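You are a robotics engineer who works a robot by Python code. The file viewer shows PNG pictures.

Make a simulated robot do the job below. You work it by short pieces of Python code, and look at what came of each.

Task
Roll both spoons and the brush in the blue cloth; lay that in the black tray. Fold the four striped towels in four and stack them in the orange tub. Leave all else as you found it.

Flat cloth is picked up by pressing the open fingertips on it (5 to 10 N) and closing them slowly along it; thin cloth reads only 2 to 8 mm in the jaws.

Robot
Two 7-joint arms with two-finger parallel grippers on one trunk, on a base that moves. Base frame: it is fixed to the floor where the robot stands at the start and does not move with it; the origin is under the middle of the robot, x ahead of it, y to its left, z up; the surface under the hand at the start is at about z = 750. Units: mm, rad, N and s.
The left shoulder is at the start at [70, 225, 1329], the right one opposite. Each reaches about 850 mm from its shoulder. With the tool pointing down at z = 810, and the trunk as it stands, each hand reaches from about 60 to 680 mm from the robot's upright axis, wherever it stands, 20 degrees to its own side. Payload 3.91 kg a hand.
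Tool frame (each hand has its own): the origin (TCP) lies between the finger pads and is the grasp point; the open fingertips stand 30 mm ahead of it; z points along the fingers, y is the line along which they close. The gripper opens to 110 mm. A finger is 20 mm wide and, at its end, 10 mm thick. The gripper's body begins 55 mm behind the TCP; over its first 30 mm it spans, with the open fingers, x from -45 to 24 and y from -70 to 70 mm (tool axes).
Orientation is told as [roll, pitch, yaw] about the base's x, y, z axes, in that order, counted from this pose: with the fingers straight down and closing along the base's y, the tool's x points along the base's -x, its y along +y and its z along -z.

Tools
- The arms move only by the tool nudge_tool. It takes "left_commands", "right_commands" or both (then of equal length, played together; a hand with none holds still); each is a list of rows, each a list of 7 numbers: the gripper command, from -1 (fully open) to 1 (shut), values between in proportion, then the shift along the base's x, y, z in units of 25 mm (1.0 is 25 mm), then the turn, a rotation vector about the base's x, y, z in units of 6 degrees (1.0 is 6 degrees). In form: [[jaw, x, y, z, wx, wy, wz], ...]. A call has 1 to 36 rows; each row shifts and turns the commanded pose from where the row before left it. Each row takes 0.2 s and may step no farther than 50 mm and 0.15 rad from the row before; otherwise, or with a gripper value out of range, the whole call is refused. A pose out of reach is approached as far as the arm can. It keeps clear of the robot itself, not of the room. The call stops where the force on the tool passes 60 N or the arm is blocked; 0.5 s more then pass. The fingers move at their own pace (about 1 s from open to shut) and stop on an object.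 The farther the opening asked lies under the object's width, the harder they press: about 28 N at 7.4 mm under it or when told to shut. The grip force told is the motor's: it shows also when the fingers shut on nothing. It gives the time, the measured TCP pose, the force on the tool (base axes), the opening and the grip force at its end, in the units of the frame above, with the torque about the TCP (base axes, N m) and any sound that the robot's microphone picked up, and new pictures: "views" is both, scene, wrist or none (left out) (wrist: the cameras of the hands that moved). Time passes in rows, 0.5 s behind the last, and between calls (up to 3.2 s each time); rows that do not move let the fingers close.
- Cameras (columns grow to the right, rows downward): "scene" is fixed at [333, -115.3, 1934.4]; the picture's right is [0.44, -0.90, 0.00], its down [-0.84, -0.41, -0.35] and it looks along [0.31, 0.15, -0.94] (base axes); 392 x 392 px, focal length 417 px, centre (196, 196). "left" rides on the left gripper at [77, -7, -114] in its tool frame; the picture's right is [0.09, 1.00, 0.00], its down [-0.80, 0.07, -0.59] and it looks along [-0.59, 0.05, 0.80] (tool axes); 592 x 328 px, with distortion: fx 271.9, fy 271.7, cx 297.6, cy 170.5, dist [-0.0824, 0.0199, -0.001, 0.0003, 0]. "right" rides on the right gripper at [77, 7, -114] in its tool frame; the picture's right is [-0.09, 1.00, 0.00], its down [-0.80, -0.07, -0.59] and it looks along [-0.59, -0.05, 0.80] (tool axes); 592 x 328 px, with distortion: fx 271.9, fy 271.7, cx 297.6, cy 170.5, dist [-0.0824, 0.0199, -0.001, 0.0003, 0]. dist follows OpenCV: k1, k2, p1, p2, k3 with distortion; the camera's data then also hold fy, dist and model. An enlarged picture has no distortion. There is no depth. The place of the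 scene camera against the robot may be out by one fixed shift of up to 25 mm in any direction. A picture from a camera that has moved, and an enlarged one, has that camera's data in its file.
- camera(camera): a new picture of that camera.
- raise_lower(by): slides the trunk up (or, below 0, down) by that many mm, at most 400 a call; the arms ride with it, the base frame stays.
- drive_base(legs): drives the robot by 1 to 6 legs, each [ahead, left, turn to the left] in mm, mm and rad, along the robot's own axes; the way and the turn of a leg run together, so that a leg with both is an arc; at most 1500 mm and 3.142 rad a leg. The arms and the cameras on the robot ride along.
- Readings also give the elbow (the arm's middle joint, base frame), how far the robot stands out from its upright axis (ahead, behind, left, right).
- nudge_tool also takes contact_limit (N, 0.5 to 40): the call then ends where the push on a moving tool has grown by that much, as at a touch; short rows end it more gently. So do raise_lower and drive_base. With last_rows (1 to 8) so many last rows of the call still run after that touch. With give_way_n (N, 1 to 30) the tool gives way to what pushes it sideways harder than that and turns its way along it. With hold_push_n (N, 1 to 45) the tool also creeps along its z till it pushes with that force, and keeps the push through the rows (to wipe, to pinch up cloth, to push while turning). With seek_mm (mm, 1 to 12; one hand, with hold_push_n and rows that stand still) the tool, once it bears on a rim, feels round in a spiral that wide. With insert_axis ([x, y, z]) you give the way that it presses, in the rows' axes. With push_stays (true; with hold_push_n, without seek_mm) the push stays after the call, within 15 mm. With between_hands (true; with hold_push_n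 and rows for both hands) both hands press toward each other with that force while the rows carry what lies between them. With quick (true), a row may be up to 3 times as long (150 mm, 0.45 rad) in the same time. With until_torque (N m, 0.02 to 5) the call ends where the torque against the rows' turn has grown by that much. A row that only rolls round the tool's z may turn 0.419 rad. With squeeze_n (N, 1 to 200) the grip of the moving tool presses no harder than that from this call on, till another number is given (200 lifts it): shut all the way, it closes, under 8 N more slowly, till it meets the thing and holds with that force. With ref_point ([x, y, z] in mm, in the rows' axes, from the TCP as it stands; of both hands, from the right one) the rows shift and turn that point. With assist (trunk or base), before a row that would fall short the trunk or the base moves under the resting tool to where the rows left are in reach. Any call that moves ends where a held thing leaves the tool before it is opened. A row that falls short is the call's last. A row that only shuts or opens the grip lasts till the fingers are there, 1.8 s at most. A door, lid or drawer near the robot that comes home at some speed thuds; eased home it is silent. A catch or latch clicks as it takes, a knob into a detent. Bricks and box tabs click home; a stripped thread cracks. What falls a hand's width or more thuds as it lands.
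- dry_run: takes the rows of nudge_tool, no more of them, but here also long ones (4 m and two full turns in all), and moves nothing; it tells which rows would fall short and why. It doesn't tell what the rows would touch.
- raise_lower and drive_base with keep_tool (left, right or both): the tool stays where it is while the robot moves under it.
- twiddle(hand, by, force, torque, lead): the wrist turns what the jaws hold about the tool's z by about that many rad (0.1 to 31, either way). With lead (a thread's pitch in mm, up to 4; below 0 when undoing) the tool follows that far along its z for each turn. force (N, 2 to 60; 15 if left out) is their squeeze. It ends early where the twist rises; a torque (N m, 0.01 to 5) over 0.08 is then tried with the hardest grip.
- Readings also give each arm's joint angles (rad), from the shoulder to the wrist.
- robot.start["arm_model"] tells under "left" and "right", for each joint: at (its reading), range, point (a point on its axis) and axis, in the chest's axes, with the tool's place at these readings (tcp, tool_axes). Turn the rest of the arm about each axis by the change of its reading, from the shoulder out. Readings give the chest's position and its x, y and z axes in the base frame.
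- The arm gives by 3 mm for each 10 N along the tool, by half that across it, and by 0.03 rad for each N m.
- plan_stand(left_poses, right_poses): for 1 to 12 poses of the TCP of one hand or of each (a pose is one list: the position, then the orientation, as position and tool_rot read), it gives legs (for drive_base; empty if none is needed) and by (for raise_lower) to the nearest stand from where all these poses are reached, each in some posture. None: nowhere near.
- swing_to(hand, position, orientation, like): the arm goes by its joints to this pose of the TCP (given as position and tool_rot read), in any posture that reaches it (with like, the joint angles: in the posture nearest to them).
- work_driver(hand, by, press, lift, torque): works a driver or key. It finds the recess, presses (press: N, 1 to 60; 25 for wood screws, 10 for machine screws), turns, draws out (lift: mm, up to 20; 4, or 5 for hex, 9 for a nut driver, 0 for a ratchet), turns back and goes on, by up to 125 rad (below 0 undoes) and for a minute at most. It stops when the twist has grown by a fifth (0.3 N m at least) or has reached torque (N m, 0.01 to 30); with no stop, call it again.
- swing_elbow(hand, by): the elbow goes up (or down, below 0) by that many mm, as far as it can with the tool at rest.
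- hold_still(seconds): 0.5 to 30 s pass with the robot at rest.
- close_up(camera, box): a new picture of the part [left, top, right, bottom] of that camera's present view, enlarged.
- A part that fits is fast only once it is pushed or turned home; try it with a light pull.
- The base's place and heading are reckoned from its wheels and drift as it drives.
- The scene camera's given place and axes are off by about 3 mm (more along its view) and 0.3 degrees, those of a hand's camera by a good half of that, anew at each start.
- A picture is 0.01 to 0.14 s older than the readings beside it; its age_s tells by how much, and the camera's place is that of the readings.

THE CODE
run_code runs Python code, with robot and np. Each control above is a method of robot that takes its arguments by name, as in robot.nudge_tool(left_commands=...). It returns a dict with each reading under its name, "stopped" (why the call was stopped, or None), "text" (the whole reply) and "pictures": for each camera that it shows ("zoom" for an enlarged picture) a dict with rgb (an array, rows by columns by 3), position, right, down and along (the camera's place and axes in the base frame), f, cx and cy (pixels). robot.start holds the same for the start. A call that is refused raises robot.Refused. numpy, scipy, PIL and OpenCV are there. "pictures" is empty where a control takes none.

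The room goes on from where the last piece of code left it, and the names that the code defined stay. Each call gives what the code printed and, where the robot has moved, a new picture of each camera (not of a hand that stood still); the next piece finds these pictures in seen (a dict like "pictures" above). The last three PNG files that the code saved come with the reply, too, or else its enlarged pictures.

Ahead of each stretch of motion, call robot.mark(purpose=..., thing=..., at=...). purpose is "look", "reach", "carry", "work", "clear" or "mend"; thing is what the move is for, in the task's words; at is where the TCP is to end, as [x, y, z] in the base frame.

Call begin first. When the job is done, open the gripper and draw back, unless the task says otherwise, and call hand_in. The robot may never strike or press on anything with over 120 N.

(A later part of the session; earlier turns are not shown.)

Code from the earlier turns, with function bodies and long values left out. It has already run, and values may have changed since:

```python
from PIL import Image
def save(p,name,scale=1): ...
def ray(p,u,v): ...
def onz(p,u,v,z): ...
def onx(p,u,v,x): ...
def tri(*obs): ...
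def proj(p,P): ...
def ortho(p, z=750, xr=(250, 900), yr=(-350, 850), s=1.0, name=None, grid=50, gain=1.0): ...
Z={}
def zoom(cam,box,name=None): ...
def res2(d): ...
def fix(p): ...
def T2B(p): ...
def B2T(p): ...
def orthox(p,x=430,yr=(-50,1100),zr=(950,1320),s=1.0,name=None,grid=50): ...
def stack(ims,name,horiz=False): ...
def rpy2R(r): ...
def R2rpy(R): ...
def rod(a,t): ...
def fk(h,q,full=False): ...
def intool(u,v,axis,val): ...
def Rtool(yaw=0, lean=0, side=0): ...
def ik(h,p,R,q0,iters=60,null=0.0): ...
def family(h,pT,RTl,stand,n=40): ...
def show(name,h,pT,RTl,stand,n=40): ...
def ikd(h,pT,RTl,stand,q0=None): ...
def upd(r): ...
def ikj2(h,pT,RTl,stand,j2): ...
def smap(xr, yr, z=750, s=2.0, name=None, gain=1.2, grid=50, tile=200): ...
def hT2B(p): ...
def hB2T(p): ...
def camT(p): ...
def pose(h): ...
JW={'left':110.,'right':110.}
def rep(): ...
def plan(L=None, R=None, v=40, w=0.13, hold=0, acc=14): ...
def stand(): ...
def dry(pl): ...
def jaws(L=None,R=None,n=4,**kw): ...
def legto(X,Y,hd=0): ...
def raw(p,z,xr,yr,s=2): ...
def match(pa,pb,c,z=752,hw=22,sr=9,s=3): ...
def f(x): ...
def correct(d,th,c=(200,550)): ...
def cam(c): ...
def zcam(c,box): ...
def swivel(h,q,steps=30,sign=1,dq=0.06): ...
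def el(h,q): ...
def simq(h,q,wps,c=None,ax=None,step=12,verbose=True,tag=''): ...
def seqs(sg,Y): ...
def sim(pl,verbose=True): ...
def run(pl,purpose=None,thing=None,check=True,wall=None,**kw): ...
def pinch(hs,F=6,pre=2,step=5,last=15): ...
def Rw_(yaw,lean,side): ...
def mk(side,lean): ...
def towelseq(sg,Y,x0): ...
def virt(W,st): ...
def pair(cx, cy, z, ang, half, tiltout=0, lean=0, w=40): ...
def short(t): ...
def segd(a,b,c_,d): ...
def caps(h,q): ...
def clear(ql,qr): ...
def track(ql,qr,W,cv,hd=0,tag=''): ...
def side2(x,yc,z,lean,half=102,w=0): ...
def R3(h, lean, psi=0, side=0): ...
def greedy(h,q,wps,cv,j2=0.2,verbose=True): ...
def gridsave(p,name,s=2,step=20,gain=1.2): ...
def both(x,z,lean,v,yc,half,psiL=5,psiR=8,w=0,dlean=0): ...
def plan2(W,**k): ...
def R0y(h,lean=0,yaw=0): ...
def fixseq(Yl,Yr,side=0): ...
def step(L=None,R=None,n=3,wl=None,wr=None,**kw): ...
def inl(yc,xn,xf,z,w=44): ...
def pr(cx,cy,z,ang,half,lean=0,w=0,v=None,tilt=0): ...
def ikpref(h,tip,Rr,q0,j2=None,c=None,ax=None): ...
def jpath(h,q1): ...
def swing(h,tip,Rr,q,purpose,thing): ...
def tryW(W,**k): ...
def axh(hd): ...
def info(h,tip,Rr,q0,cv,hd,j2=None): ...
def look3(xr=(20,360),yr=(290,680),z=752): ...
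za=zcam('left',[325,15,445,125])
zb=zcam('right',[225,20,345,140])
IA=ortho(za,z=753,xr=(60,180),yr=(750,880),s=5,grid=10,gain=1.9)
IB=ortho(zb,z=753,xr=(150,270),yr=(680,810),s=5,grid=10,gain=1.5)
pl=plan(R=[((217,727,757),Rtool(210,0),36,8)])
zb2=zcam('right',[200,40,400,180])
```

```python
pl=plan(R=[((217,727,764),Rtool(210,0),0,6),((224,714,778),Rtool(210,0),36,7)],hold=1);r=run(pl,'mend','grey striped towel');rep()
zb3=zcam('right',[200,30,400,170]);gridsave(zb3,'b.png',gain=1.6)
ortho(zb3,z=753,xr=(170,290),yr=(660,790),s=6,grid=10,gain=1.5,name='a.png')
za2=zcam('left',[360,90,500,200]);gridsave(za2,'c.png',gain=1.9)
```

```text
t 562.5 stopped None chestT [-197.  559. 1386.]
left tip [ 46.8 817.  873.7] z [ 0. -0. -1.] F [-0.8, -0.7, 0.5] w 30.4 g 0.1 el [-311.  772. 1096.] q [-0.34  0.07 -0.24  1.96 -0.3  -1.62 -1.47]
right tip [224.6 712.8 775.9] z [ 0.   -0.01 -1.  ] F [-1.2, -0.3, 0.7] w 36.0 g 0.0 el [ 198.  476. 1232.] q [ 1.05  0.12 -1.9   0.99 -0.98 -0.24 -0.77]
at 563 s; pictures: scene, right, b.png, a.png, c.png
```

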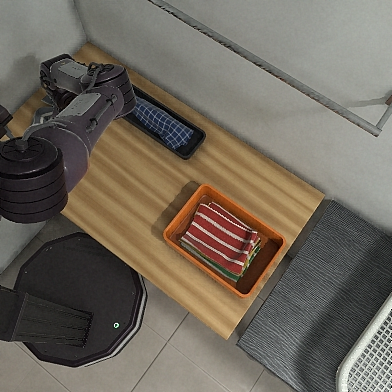

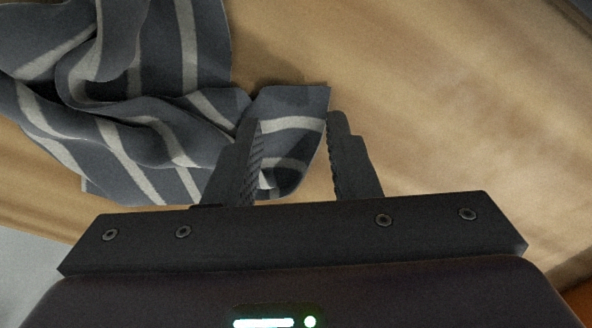

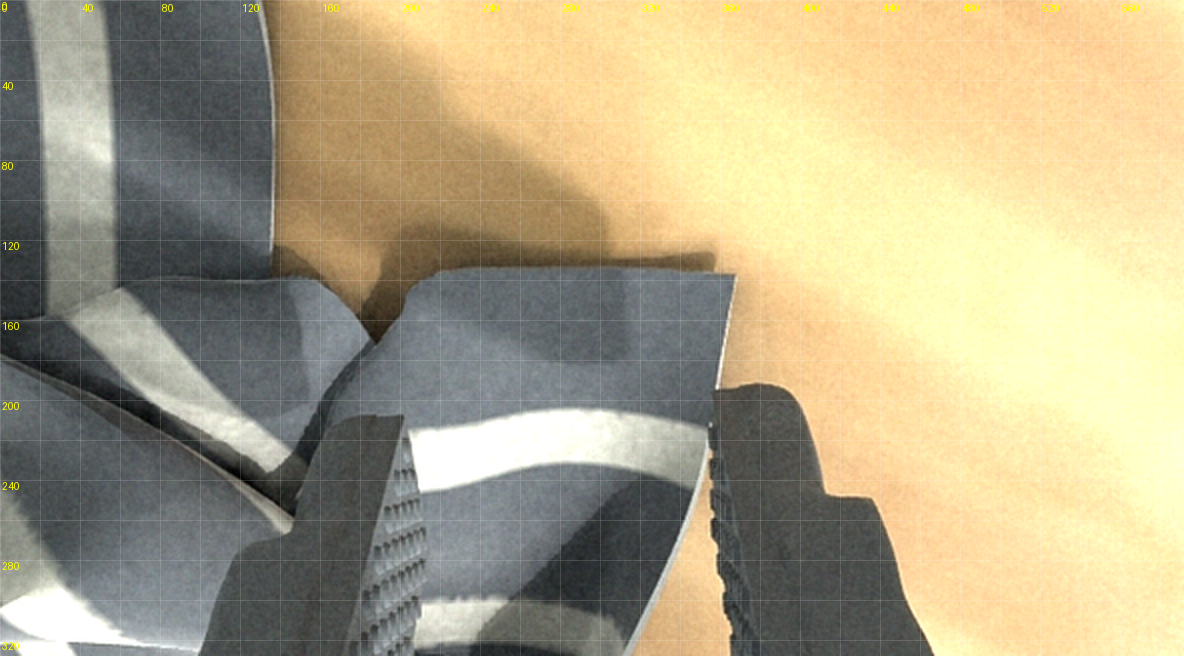

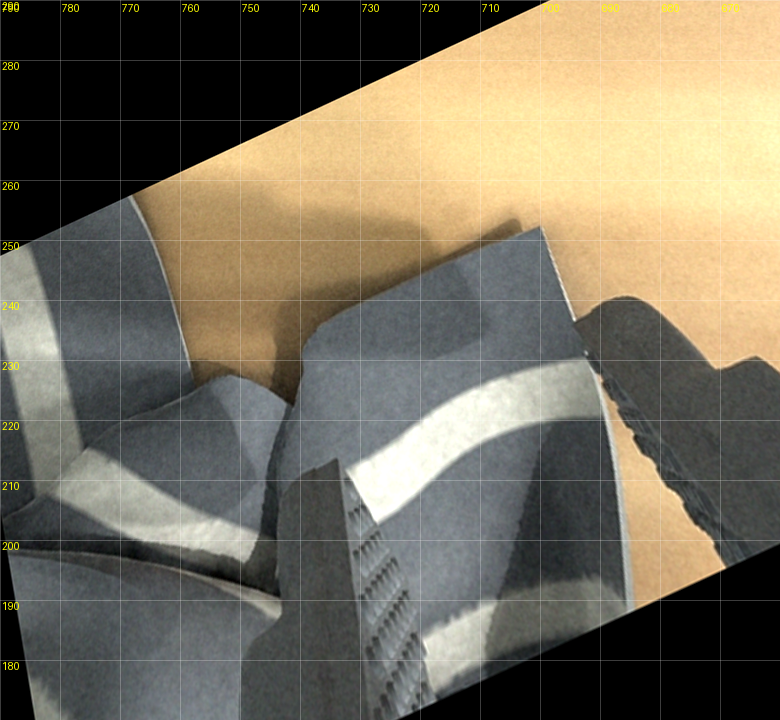

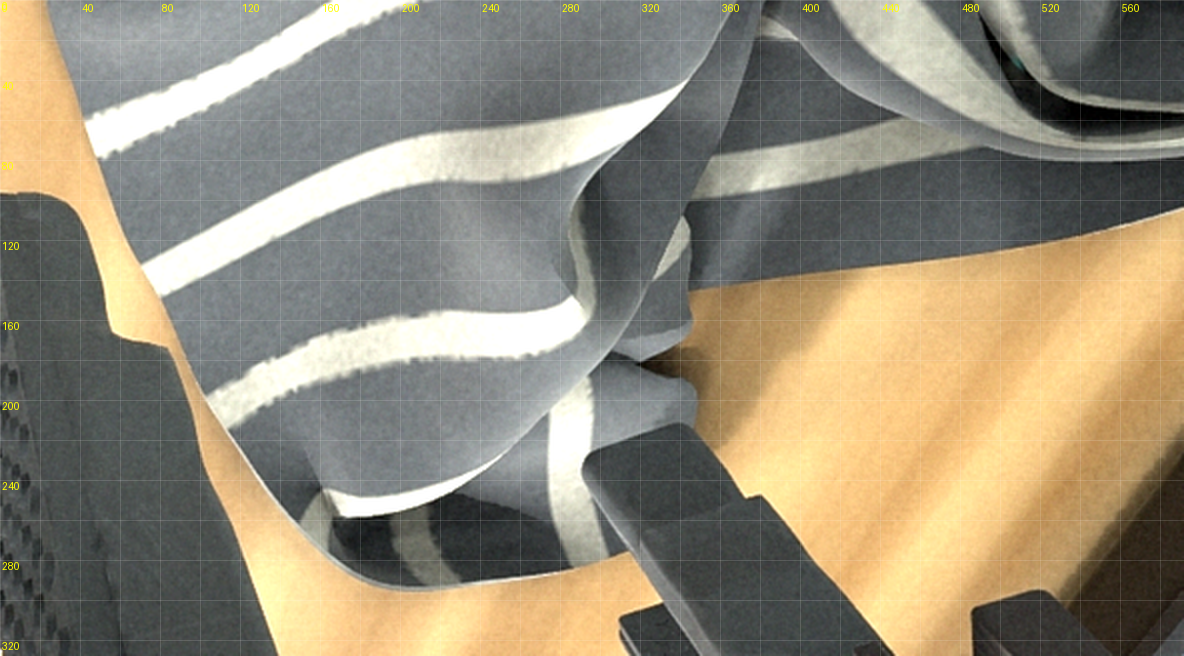

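```python
print('stripe1 hem',tri((za2,294,281),(zb3,351,228)))
print('stripe2 hem',tri((za2,220,292),(zb3,312,324)))
print('corner',tri((zb2,444,141),(zb3,368,137)))
print('hump',tri((za2,345,196),(zb3,214,138)))
print('stripe1 hump',tri((za2,283,205),(zb3,200,230)))
b=cam('right');gridsave(b,'a.png',gain=1.7)
```

```text
stripe1 hem (array([227.1, 691.3, 756.3]), [0.9, 0.9])
stripe2 hem (array([193.7, 687.4, 761.2]), [1.5, 1.5])
corner (array([249.2, 696.5, 740. ]), [0.0, 0.0])
hump (array([233.6, 736.1, 753.6]), [2.3, 2.3])
stripe1 hump (array([207.6, 730.9, 756.5]), [1.5, 1.5])
at 563 s; pictures: a.png
```

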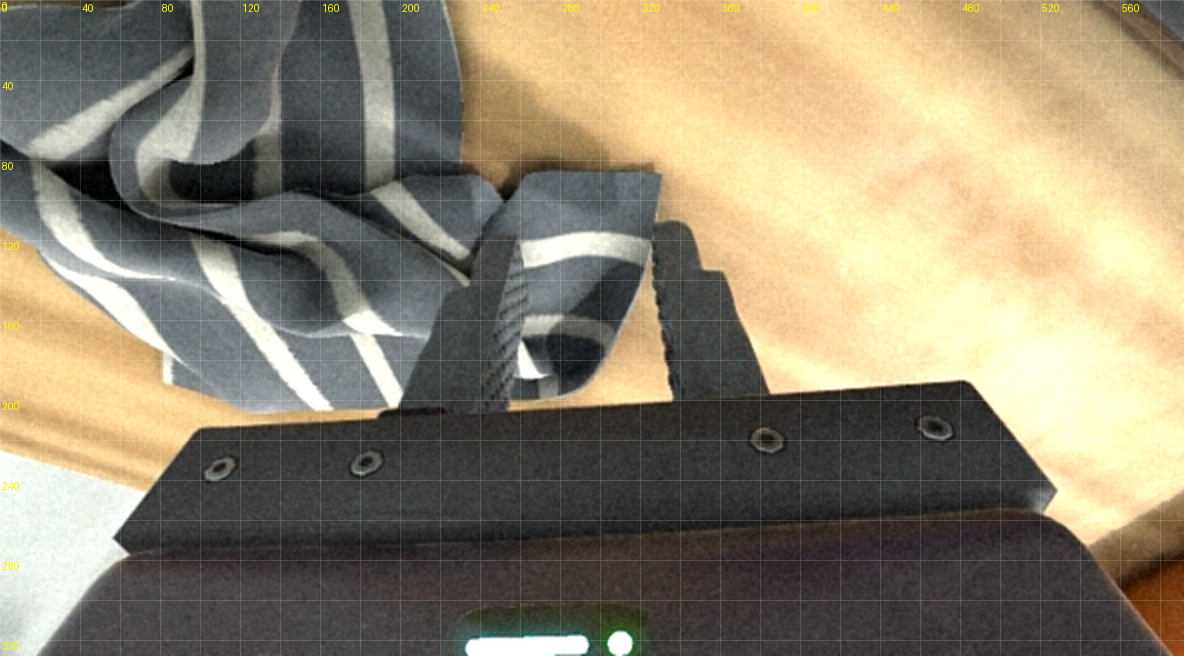

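```python
H0=np.array([221,690.5,0]);f=np.array([-0.24,0.97,0]);RB=R3('right',42,104)
pl=plan(R=[(H0+f*8+[0,0,781],R3('right',25,110),32,16),(H0+f*0+[0,0,768],RB,30,12)],w=0.1)
print(sim(pl));print(dry(pl))
r=run(pl,'mend','grey striped towel');rep()
zb4=zcam('right',[200,40,400,180]);gridsave(zb4,'b.png',gain=1.6)
za3=zcam('left',[380,110,520,210]);gridsave(za3,'c.png',gain=1.9)
```

```text
right rows 23 maxerr 0.4 margin 0.49 elbowY 321.0 479.0 elbowZmin 1198.0 qend [ 0.77  0.6  -1.72  1.18 -0.3   0.23 -0.94]
{'right': (np.float64(0.3783435092207803), np.float64(479.06923888932783), np.float64(713.92043177135))}
every row is in reach
t 567.6 stopped None chestT [-197.  558. 1386.]
left tip [ 47.1 816.6 873.6] z [ 0. -0. -1.] F [-0.8, -0.8, 0.3] w 30.4 g 0.0 el [-311.  771. 1096.] q [-0.33  0.07 -0.24  1.96 -0.3  -1.62 -1.47]
right tip [221.8 689.7 767.8] z [-0.16  0.65 -0.74] F [-1.3, -2.0, 0.0] w 30.0 g 0.1 el [ 183.  318. 1198.] q [ 0.77  0.61 -1.71  1.2  -0.3   0.22 -0.95]
at 568 s; pictures: scene, right, b.png, c.png
```

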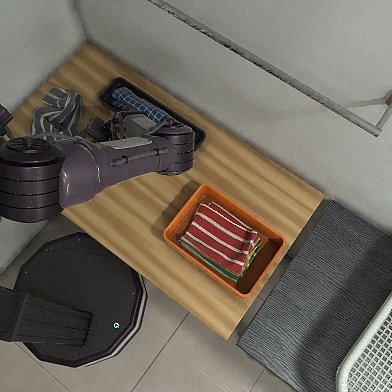

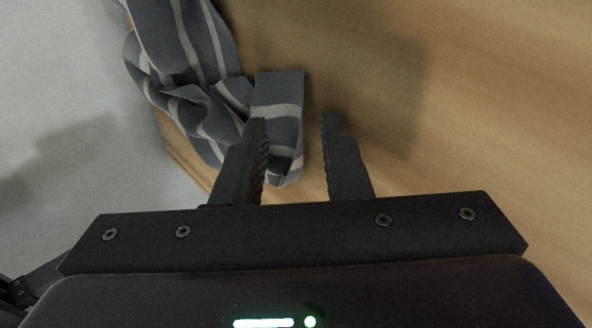

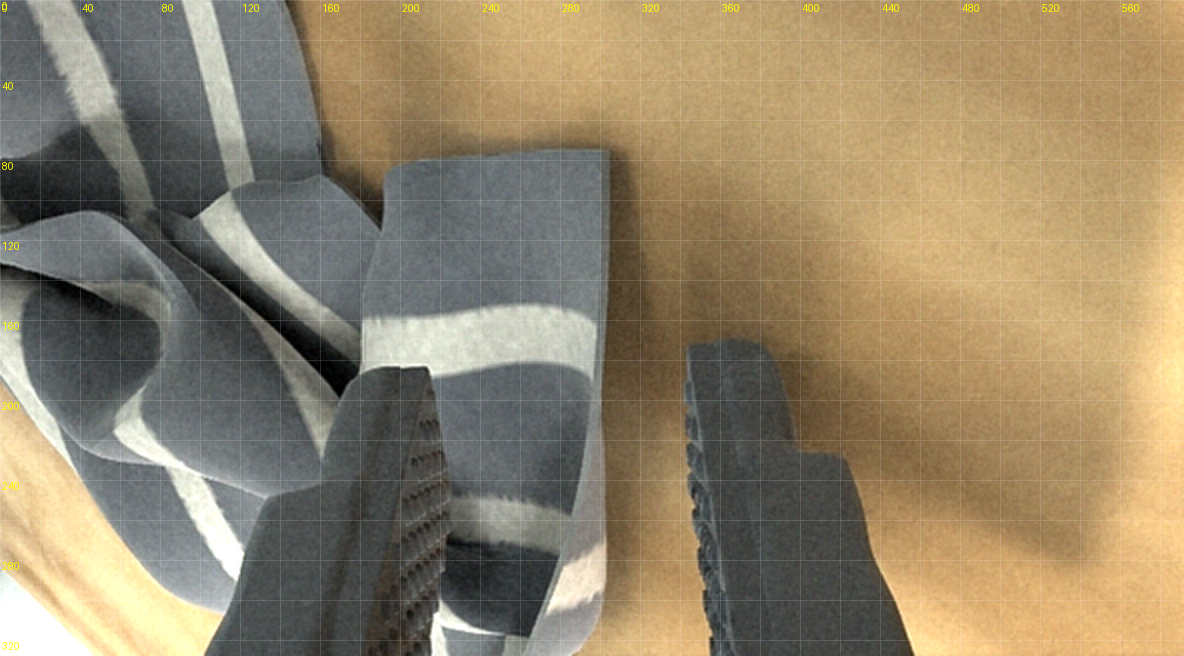

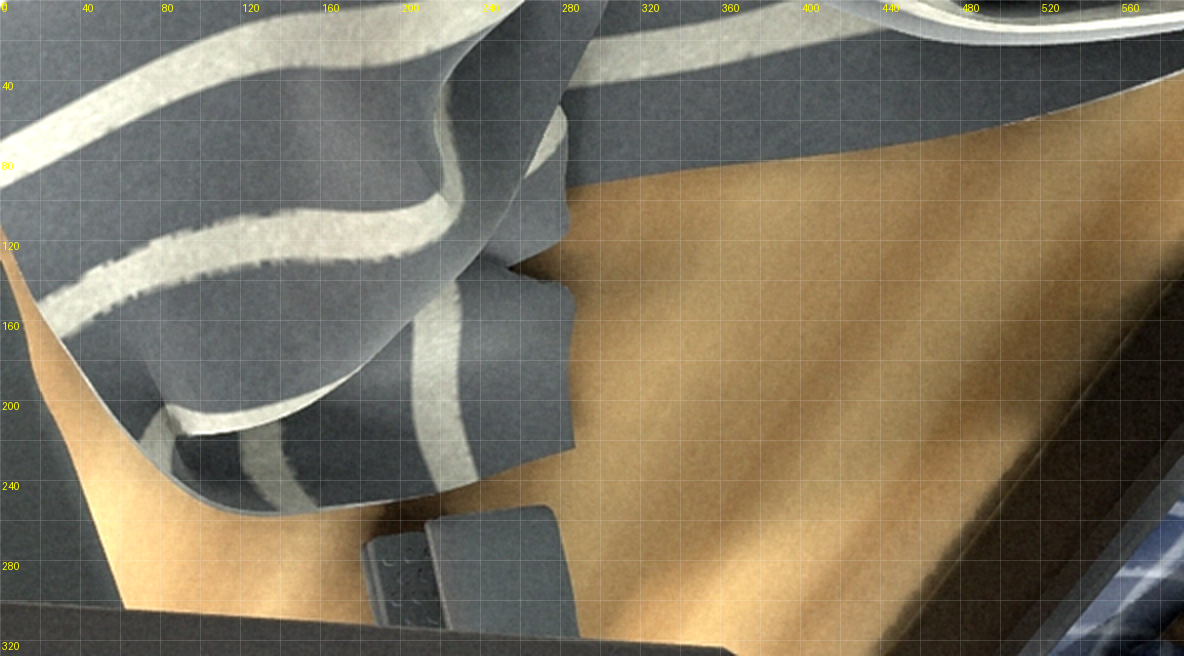

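```python
t,Rr_=pose('right')
for nm,u3,u4 in(('corner',(368,137),(304,75)),('s1a',(354,213),(298,162)),('s1b',(348,244),(294,188)),('s2',(314,320),(285,257))):
    X,e=tri((zb3,*u3),(zb4,*u4));print(nm,X,e,(Rr_.T@(X-t)).round(1))
print('pad edge',t+Rr_@np.array([0,15,0]),t+Rr_@np.array([0,-15,0]))
```

```text
corner [252.3 699.9 752.3] [0.1, 0.1] [32.1  8.6 13.3]
s1a [232.7 694.1 757.8] [0.1, 0.1] [11.6  5.5  8.6]
s1b [225.5 692.4 760.6] [1.0, 1.0] [4.3 3.6 6.6]
s2 [200.6 691.2 762.9] [3.0, 3.0] [-20.2  -1.7   8.1]
pad edge [224.51287347 678.86232424 757.78633469] [219.05778114 700.43835646 777.90390912]
at 568 s; pictures: none, as the robot has not moved
```

```python
H0=np.array([219,691.5,0])
pl=plan(R=[(H0+f*3+[0,0,766],RB,30,3),(H0+f*27+[0,0,766],RB,30,5)],hold=1)
r=run(pl,'reach','grey striped towel');rep()
zb5=zcam('right',[200,40,400,180]);gridsave(zb5,'b.png',gain=1.6)
za3=zcam('left',[380,110,520,210]);gridsave(za3,'c.png',gain=1.9)
```

```text
t 569.4 stopped None chestT [-198.  558. 1386.]
left tip [ 47.  816.6 873.7] z [ 0. -0. -1.] F [-1.0, -0.9, 0.3] w 30.4 g 0.1 el [-311.  771. 1096.] q [-0.33  0.07 -0.24  1.96 -0.3  -1.62 -1.47]
right tip [211.2 717.7 766.8] z [-0.16  0.65 -0.75] F [-0.5, -4.5, 3.3] w 30.0 g 0.1 el [ 181.  336. 1191.] q [ 0.76  0.54 -1.7   1.18 -0.31  0.17 -0.92]
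at 569 s; pictures: scene, right, b.png, c.png
```

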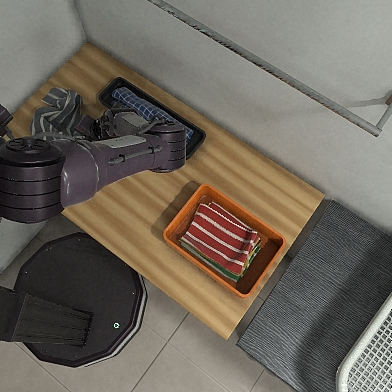

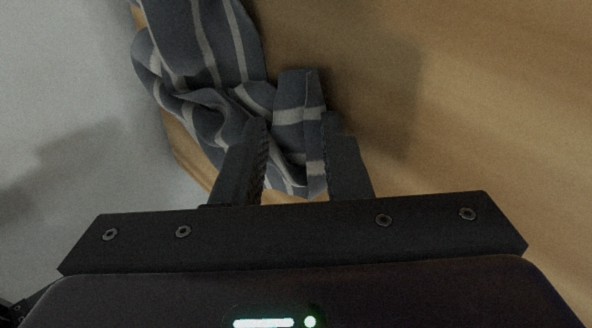

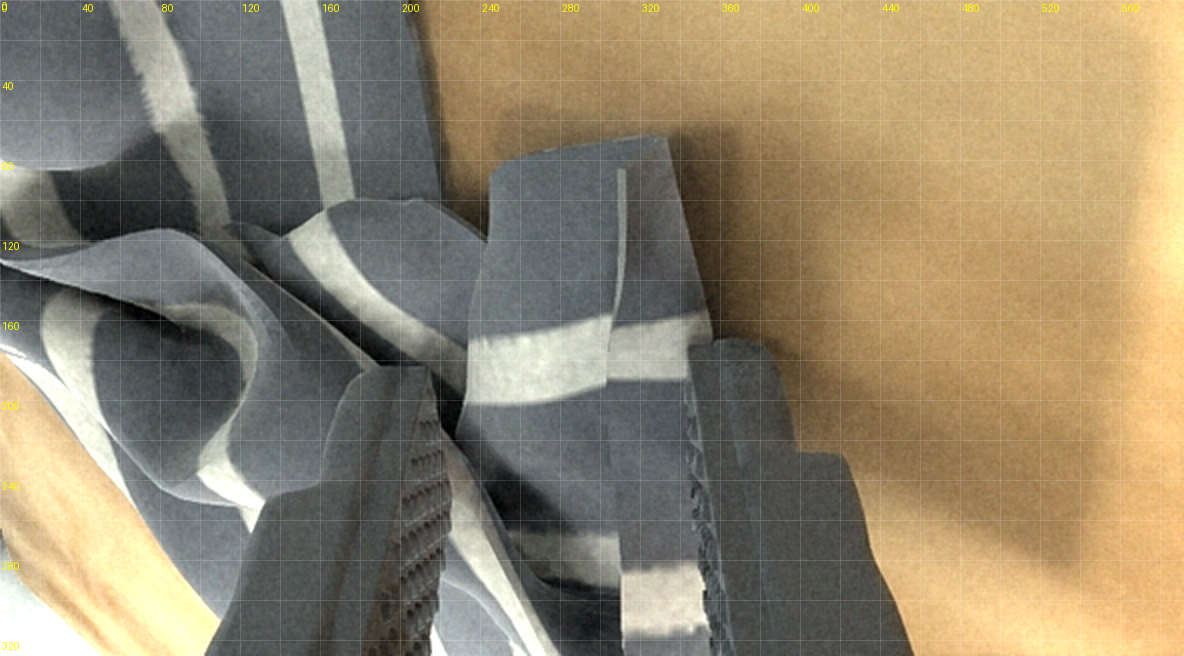

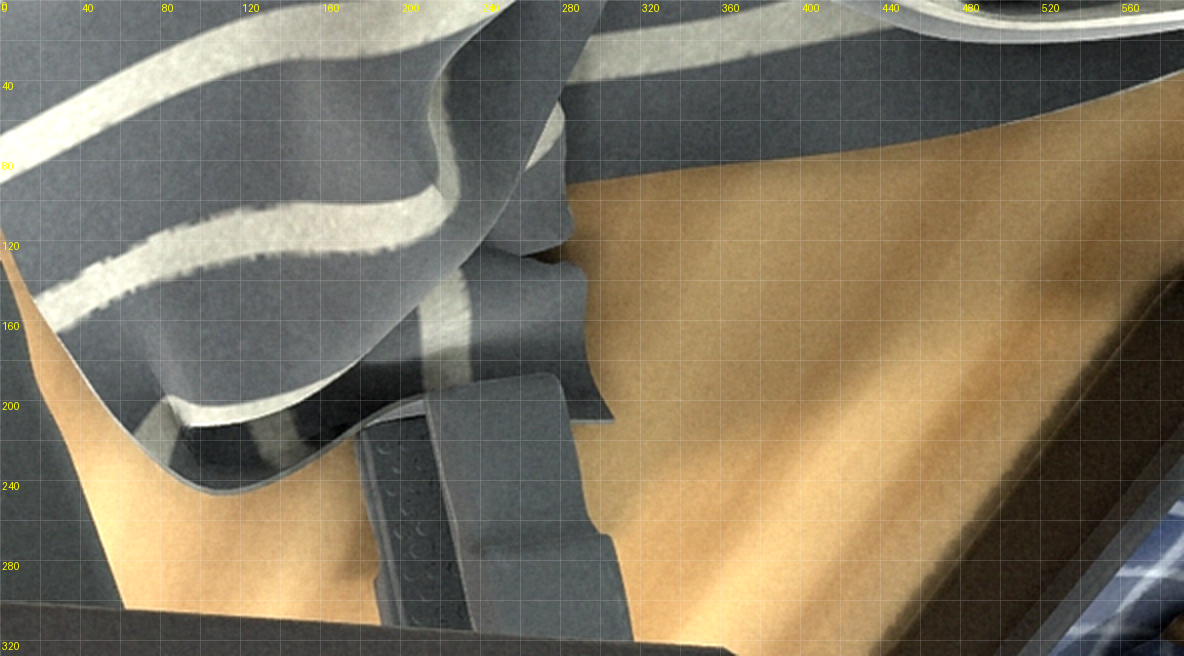

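```python
t,Rr_=pose('right')
X,e=tri((zb5,311,85),(za3,307,210));print('corner',X,e,(Rr_.T@(X-t)).round(1))
X,e=tri((zb5,309,300),(za3,143,232));print('s2',X,e,(Rr_.T@(X-t)).round(1))
X,e=tri((zb5,246,85),(za3,292,140));print('hump',X,e,(Rr_.T@(X-t)).round(1))
# rays of the hem's top edge and of its foot, cut with the planes tool x = const
for nm,u,v,xs in(('top s1',304,175,(6,9)),('top mid',306,230,(-6,-9)),('foot s1',352,165,(6,9)),('hump s1',234,185,(6,9))):
    o,d=ray(zb5,u,v);ol=Rr_.T@(o-t);dl=Rr_.T@d
    for x in xs:
        pt=ol+dl*(x-ol[0])/dl[0];print(nm,pt.round(1),(t+Rr_@pt).round(1))
```

```text
corner [247.  714.5 763.4] [1.4, 1.4] [34.  10.8 -5.2]
s2 [187.  703.5 766.1] [3.1, 3.1] [-26.9   6.5  -4.8]
hump [233.9 740.7 756.1] [1.9, 1.9] [27.5 -5.6 19.3]
top s1 [ 6.   6.8 12.8] [216.2 722.5 752.7]
top s1 [9.  6.9 6.2] [220.2 718.8 757.6]
top mid [-6.   6.3  3.9] [205.8 714.2 759.7]
top mid [-9.   6.1  9.2] [202.1 717.  755.9]
foot s1 [ 6.  20.1 16.7] [217.9 715.3 740.9]
foot s1 [ 9.  19.7 10. ] [221.8 712.  746.3]
hump s1 [  6.  -12.2  10.2] [213.3 734.5 767.4]
hump s1 [  9.  -11.3   3.7] [217.4 730.4 771.6]
at 569 s; pictures: none, as the robot has not moved
```

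```python
E=np.array([213.9,707,0])
R12=R3('right',12,104)
pl=plan(R=[(E+f*11+[0,0,761],R3('right',27,104),24,8),(E+f*10+[0,0,755.5],R12,20,8)],w=0.07,hold=1)
print(sim(pl))
r=run(pl,'reach','grey striped towel');rep()
zb5=zcam('right',[220,60,380,170]);gridsave(zb5,'b.png',gain=1.6)
za3=zcam('left',[380,110,520,210]);gridsave(za3,'c.png',gain=1.9)
```

```text
right rows 39 maxerr 0.1 margin 0.68 elbowY 338.0 423.0 elbowZmin 1190.0 qend [ 0.92  0.28 -1.77  1.07 -0.76 -0.24 -0.69]
{'right': (np.float64(0.07100251796676729), np.float64(422.8539366588448), np.float64(683.376528546533))}
t 577.5 stopped None chestT [-198.  559. 1386.]
left tip [ 46.8 817.  873.7] z [ 0. -0. -1.] F [-0.8, -1.3, 0.4] w 30.4 g 0.1 el [-311.  772. 1096.] q [-0.33  0.07 -0.24  1.96 -0.3  -1.62 -1.47]
right tip [212.1 716.8 754.7] z [-0.05  0.2  -0.98] F [0.1, -1.6, 2.6] w 20.0 g 0.1 el [ 195.  419. 1205.] q [ 0.92  0.29 -1.76  1.1  -0.76 -0.25 -0.7 ]
at 578 s; pictures: scene, right, b.png, c.png
```

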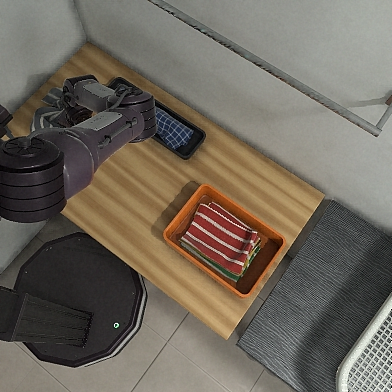

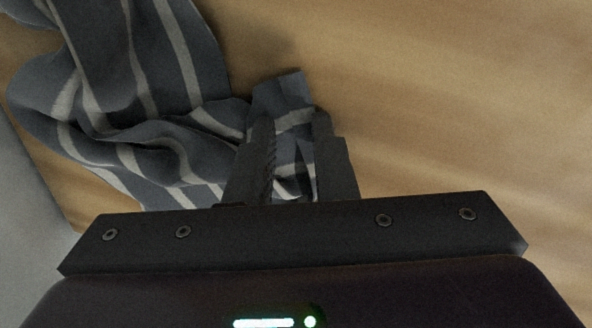

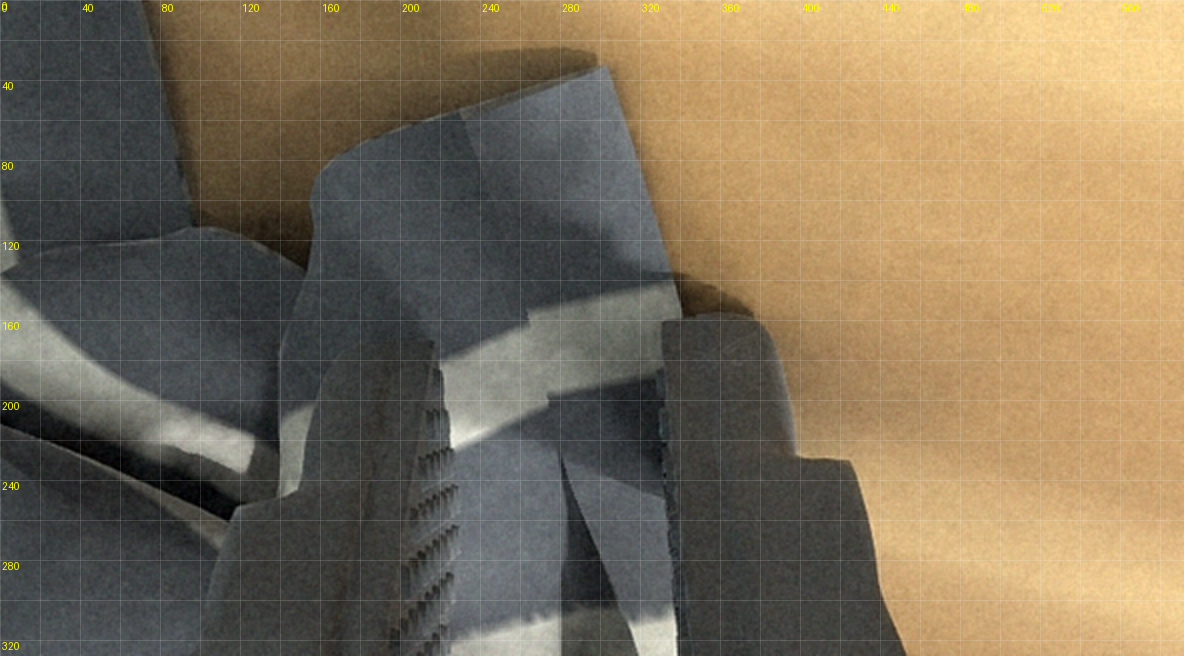

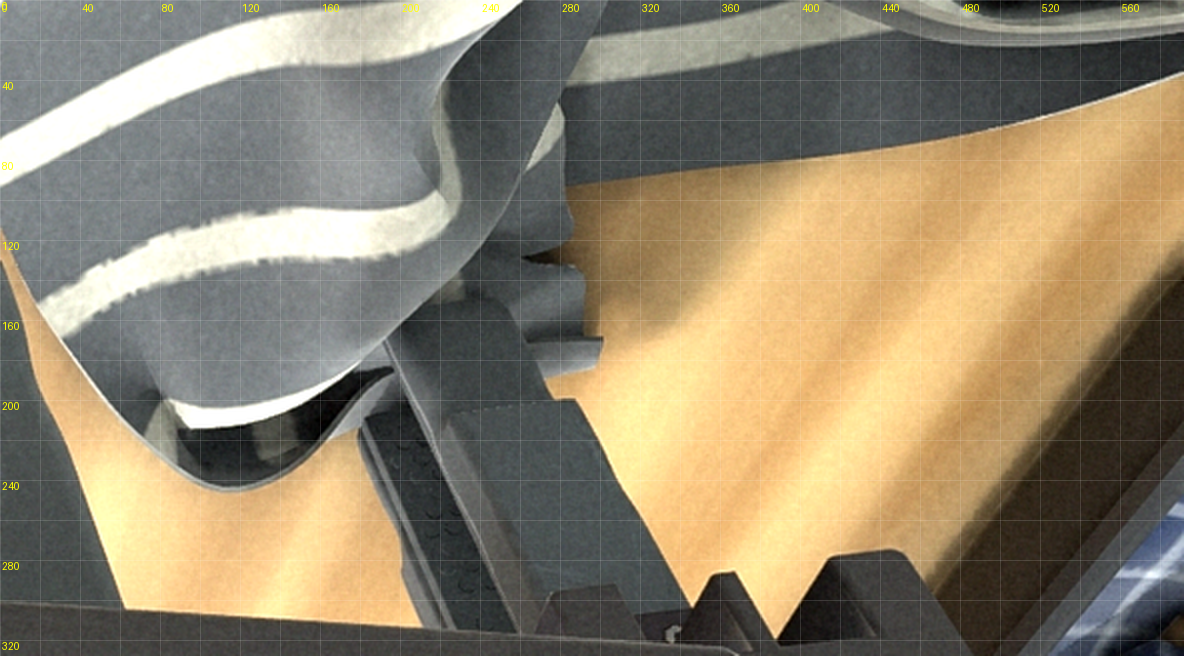

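```python
pl=plan(R=[(E+f*10+[0,0,754],R3('right',3,104),20,10)],w=0.1)
r=run(pl,'reach','grey striped towel')
r=pinch(['right'],F=6,step=4,last=12);rep()
zb5=zcam('right',[220,60,380,170]);gridsave(zb5,'b.png',gain=1.6)
za3=zcam('left',[380,110,520,210]);gridsave(za3,'c.png',gain=1.9)
```

```text
t 586.3 stopped None chestT [-198.  559. 1386.]
left tip [ 46.6 817.2 873.7] z [ 0. -0. -1.] F [-0.9, -1.3, 0.5] w 30.4 g 0.0 el [-311.  772. 1096.] q [-0.33  0.07 -0.24  1.96 -0.3  -1.62 -1.47]
right tip [211.4 718.3 752.7] z [-0.02  0.05 -1.  ] F [-0.6, -1.3, 6.1] w 3.2 g 3.7 el [ 184.  462. 1205.] q [ 0.94  0.14 -1.77  0.95 -0.91 -0.31 -0.63]
at 586 s; pictures: scene, right, b.png, c.png
```

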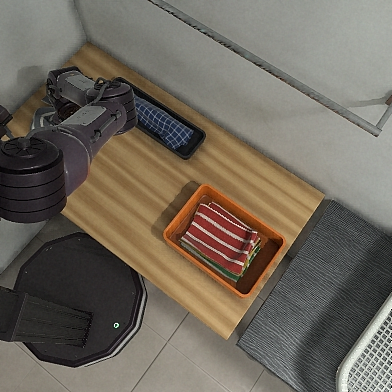

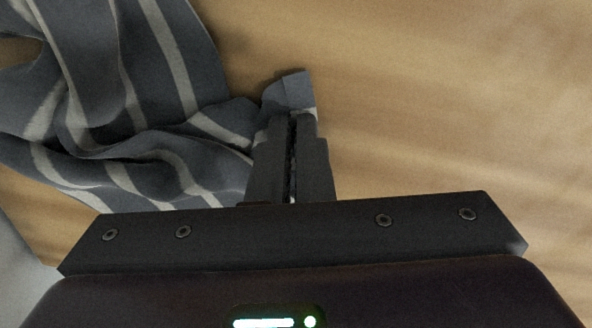

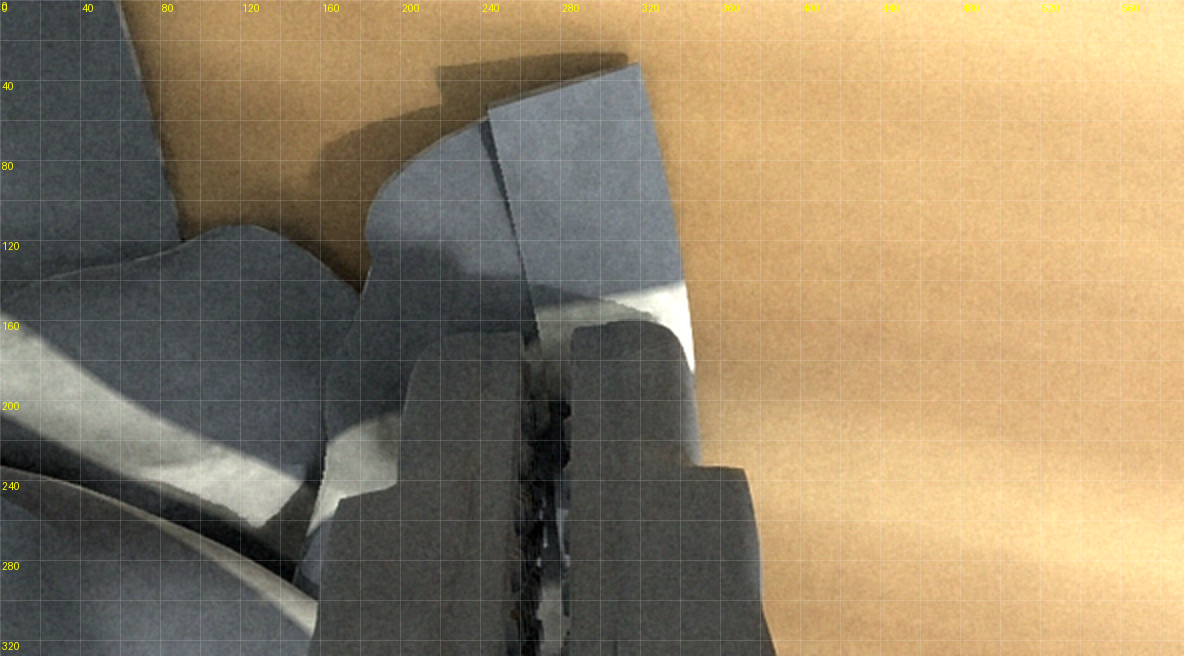

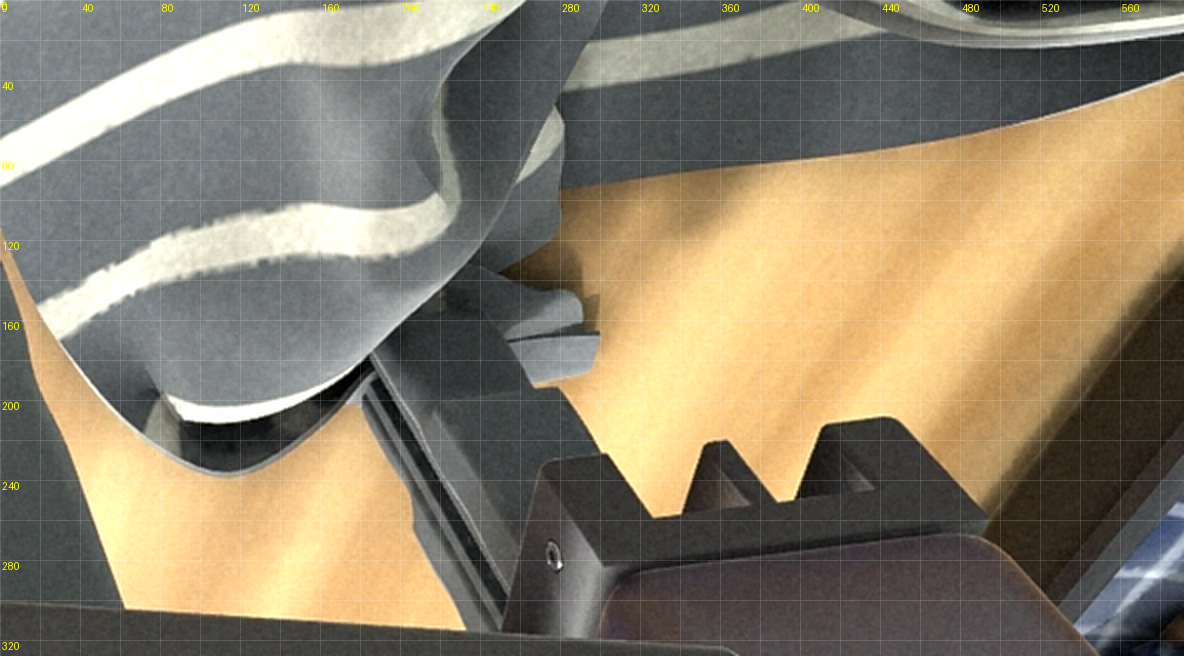

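```python
pl=plan(R=[((211.5,718,758),None,0,1.5),((212,715,782),None,0,6)])
r=run(pl,'work','grey striped towel');rep()
zb5=zcam('right',[220,60,380,170]);gridsave(zb5,'b.png',gain=1.6)
za3=zcam('left',[380,110,520,210]);gridsave(za3,'c.png',gain=1.9)
```

```text
t 588.2 stopped None chestT [-197.  559. 1386.]
left tip [ 46.8 817.1 873.7] z [ 0. -0. -1.] F [-0.9, -1.3, 0.4] w 30.4 g 0.1 el [-311.  772. 1096.] q [-0.33  0.07 -0.24  1.96 -0.3  -1.62 -1.47]
right tip [212.3 713.5 780.7] z [-0.01  0.05 -1.  ] F [-0.3, -1.0, 1.7] w 1.2 g 27.9 el [ 197.  447. 1216.] q [ 0.98  0.21 -1.74  1.09 -0.98 -0.35 -0.56]
at 588 s; pictures: scene, right, b.png, c.png
```

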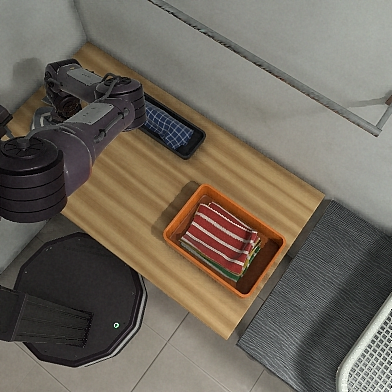

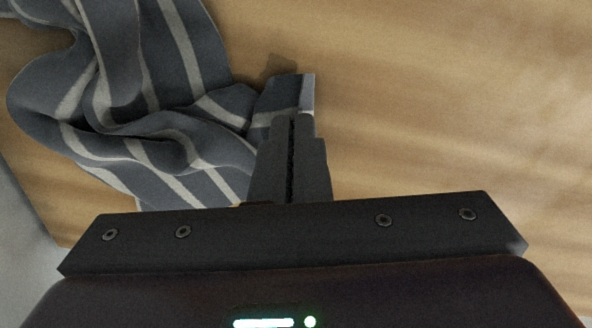

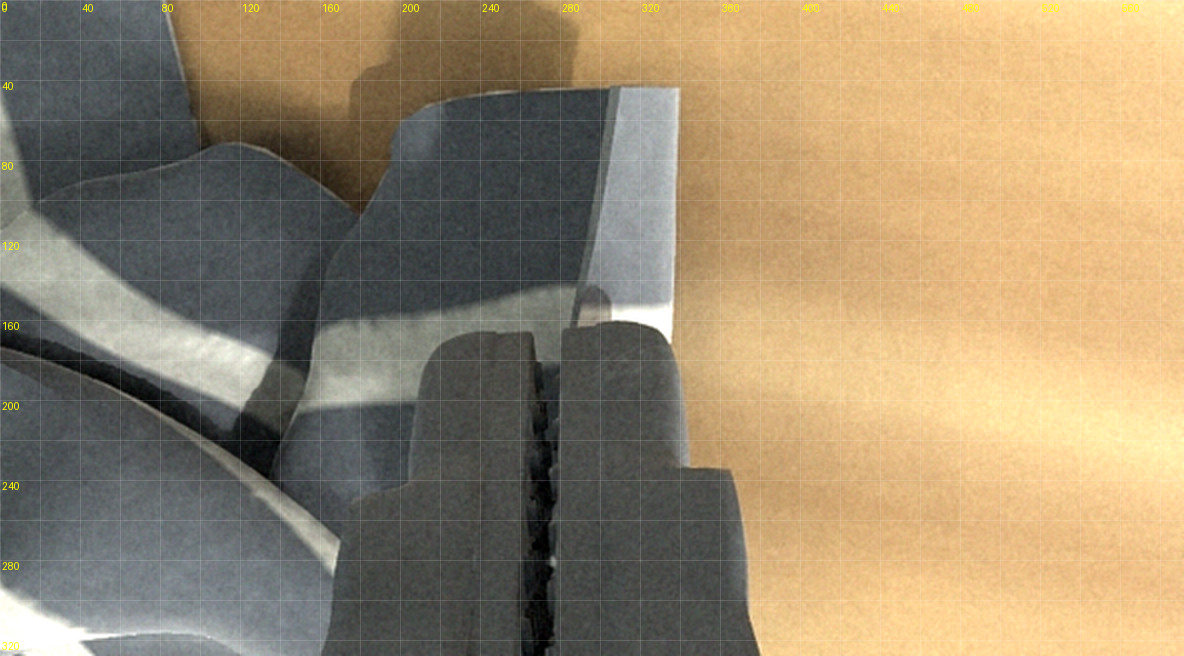

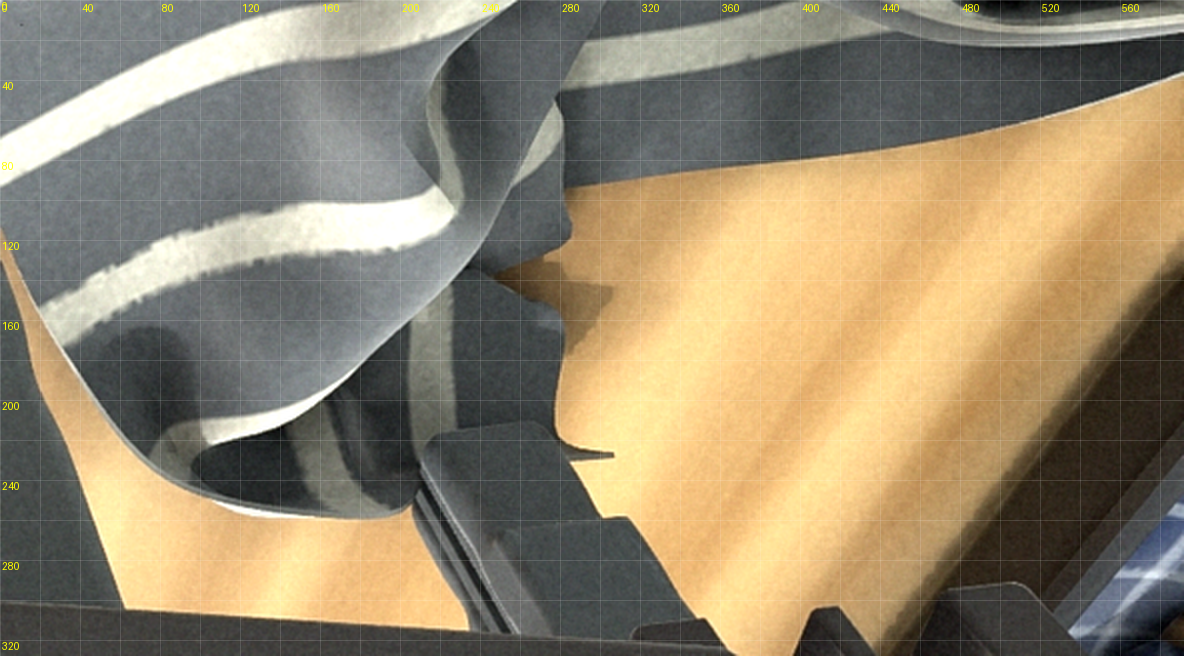

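```python
pl=plan(R=[((196,700,812),R3('right',5,80),0,10),((150,668,835),R3('right',10,35),0,14)],w=0.1)
print(sim(pl));print(dry(pl))
r=run(pl,'work','grey striped towel');rep()
a=cam('left');b=cam('right')
Image.fromarray(np.vstack([np.clip(a['rgb']*1.4,0,255).astype(np.uint8),b['rgb']])).resize((1184,1312)).save('b.png')
za=zcam('left',[315,10,455,130]);ortho(za,z=753,xr=(50,190),yr=(740,890),s=5,grid=10,gain=1.9,name='a.png')
```

```text
right rows 40 maxerr 0.1 margin 0.38 elbowY 351.0 450.0 elbowZmin 1182.0 qend [ 0.72  0.48 -1.46  1.65 -1.08 -0.87  0.69]
{'right': (np.float64(0.10573864325115234), np.float64(449.9401652381869), np.float64(705.6687954113273))}
every row is in reach
t 597.0 stopped None chestT [-198.  559. 1385.]
left tip [ 47.  817.1 873.6] z [ 0. -0. -1.] F [-0.6, -1.1, 0.8] w 30.4 g 0.0 el [-311.  771. 1096.] q [-0.33  0.07 -0.24  1.96 -0.3  -1.62 -1.47]
right tip [151.  667.5 834.7] z [ 0.14  0.09 -0.99] F [0.0, -1.2, 0.0] w 1.2 g 28.6 el [ 176.  351. 1181.] q [ 0.73  0.48 -1.46  1.66 -1.1  -0.88  0.7 ]
at 597 s; pictures: scene, right, b.png, a.png
```

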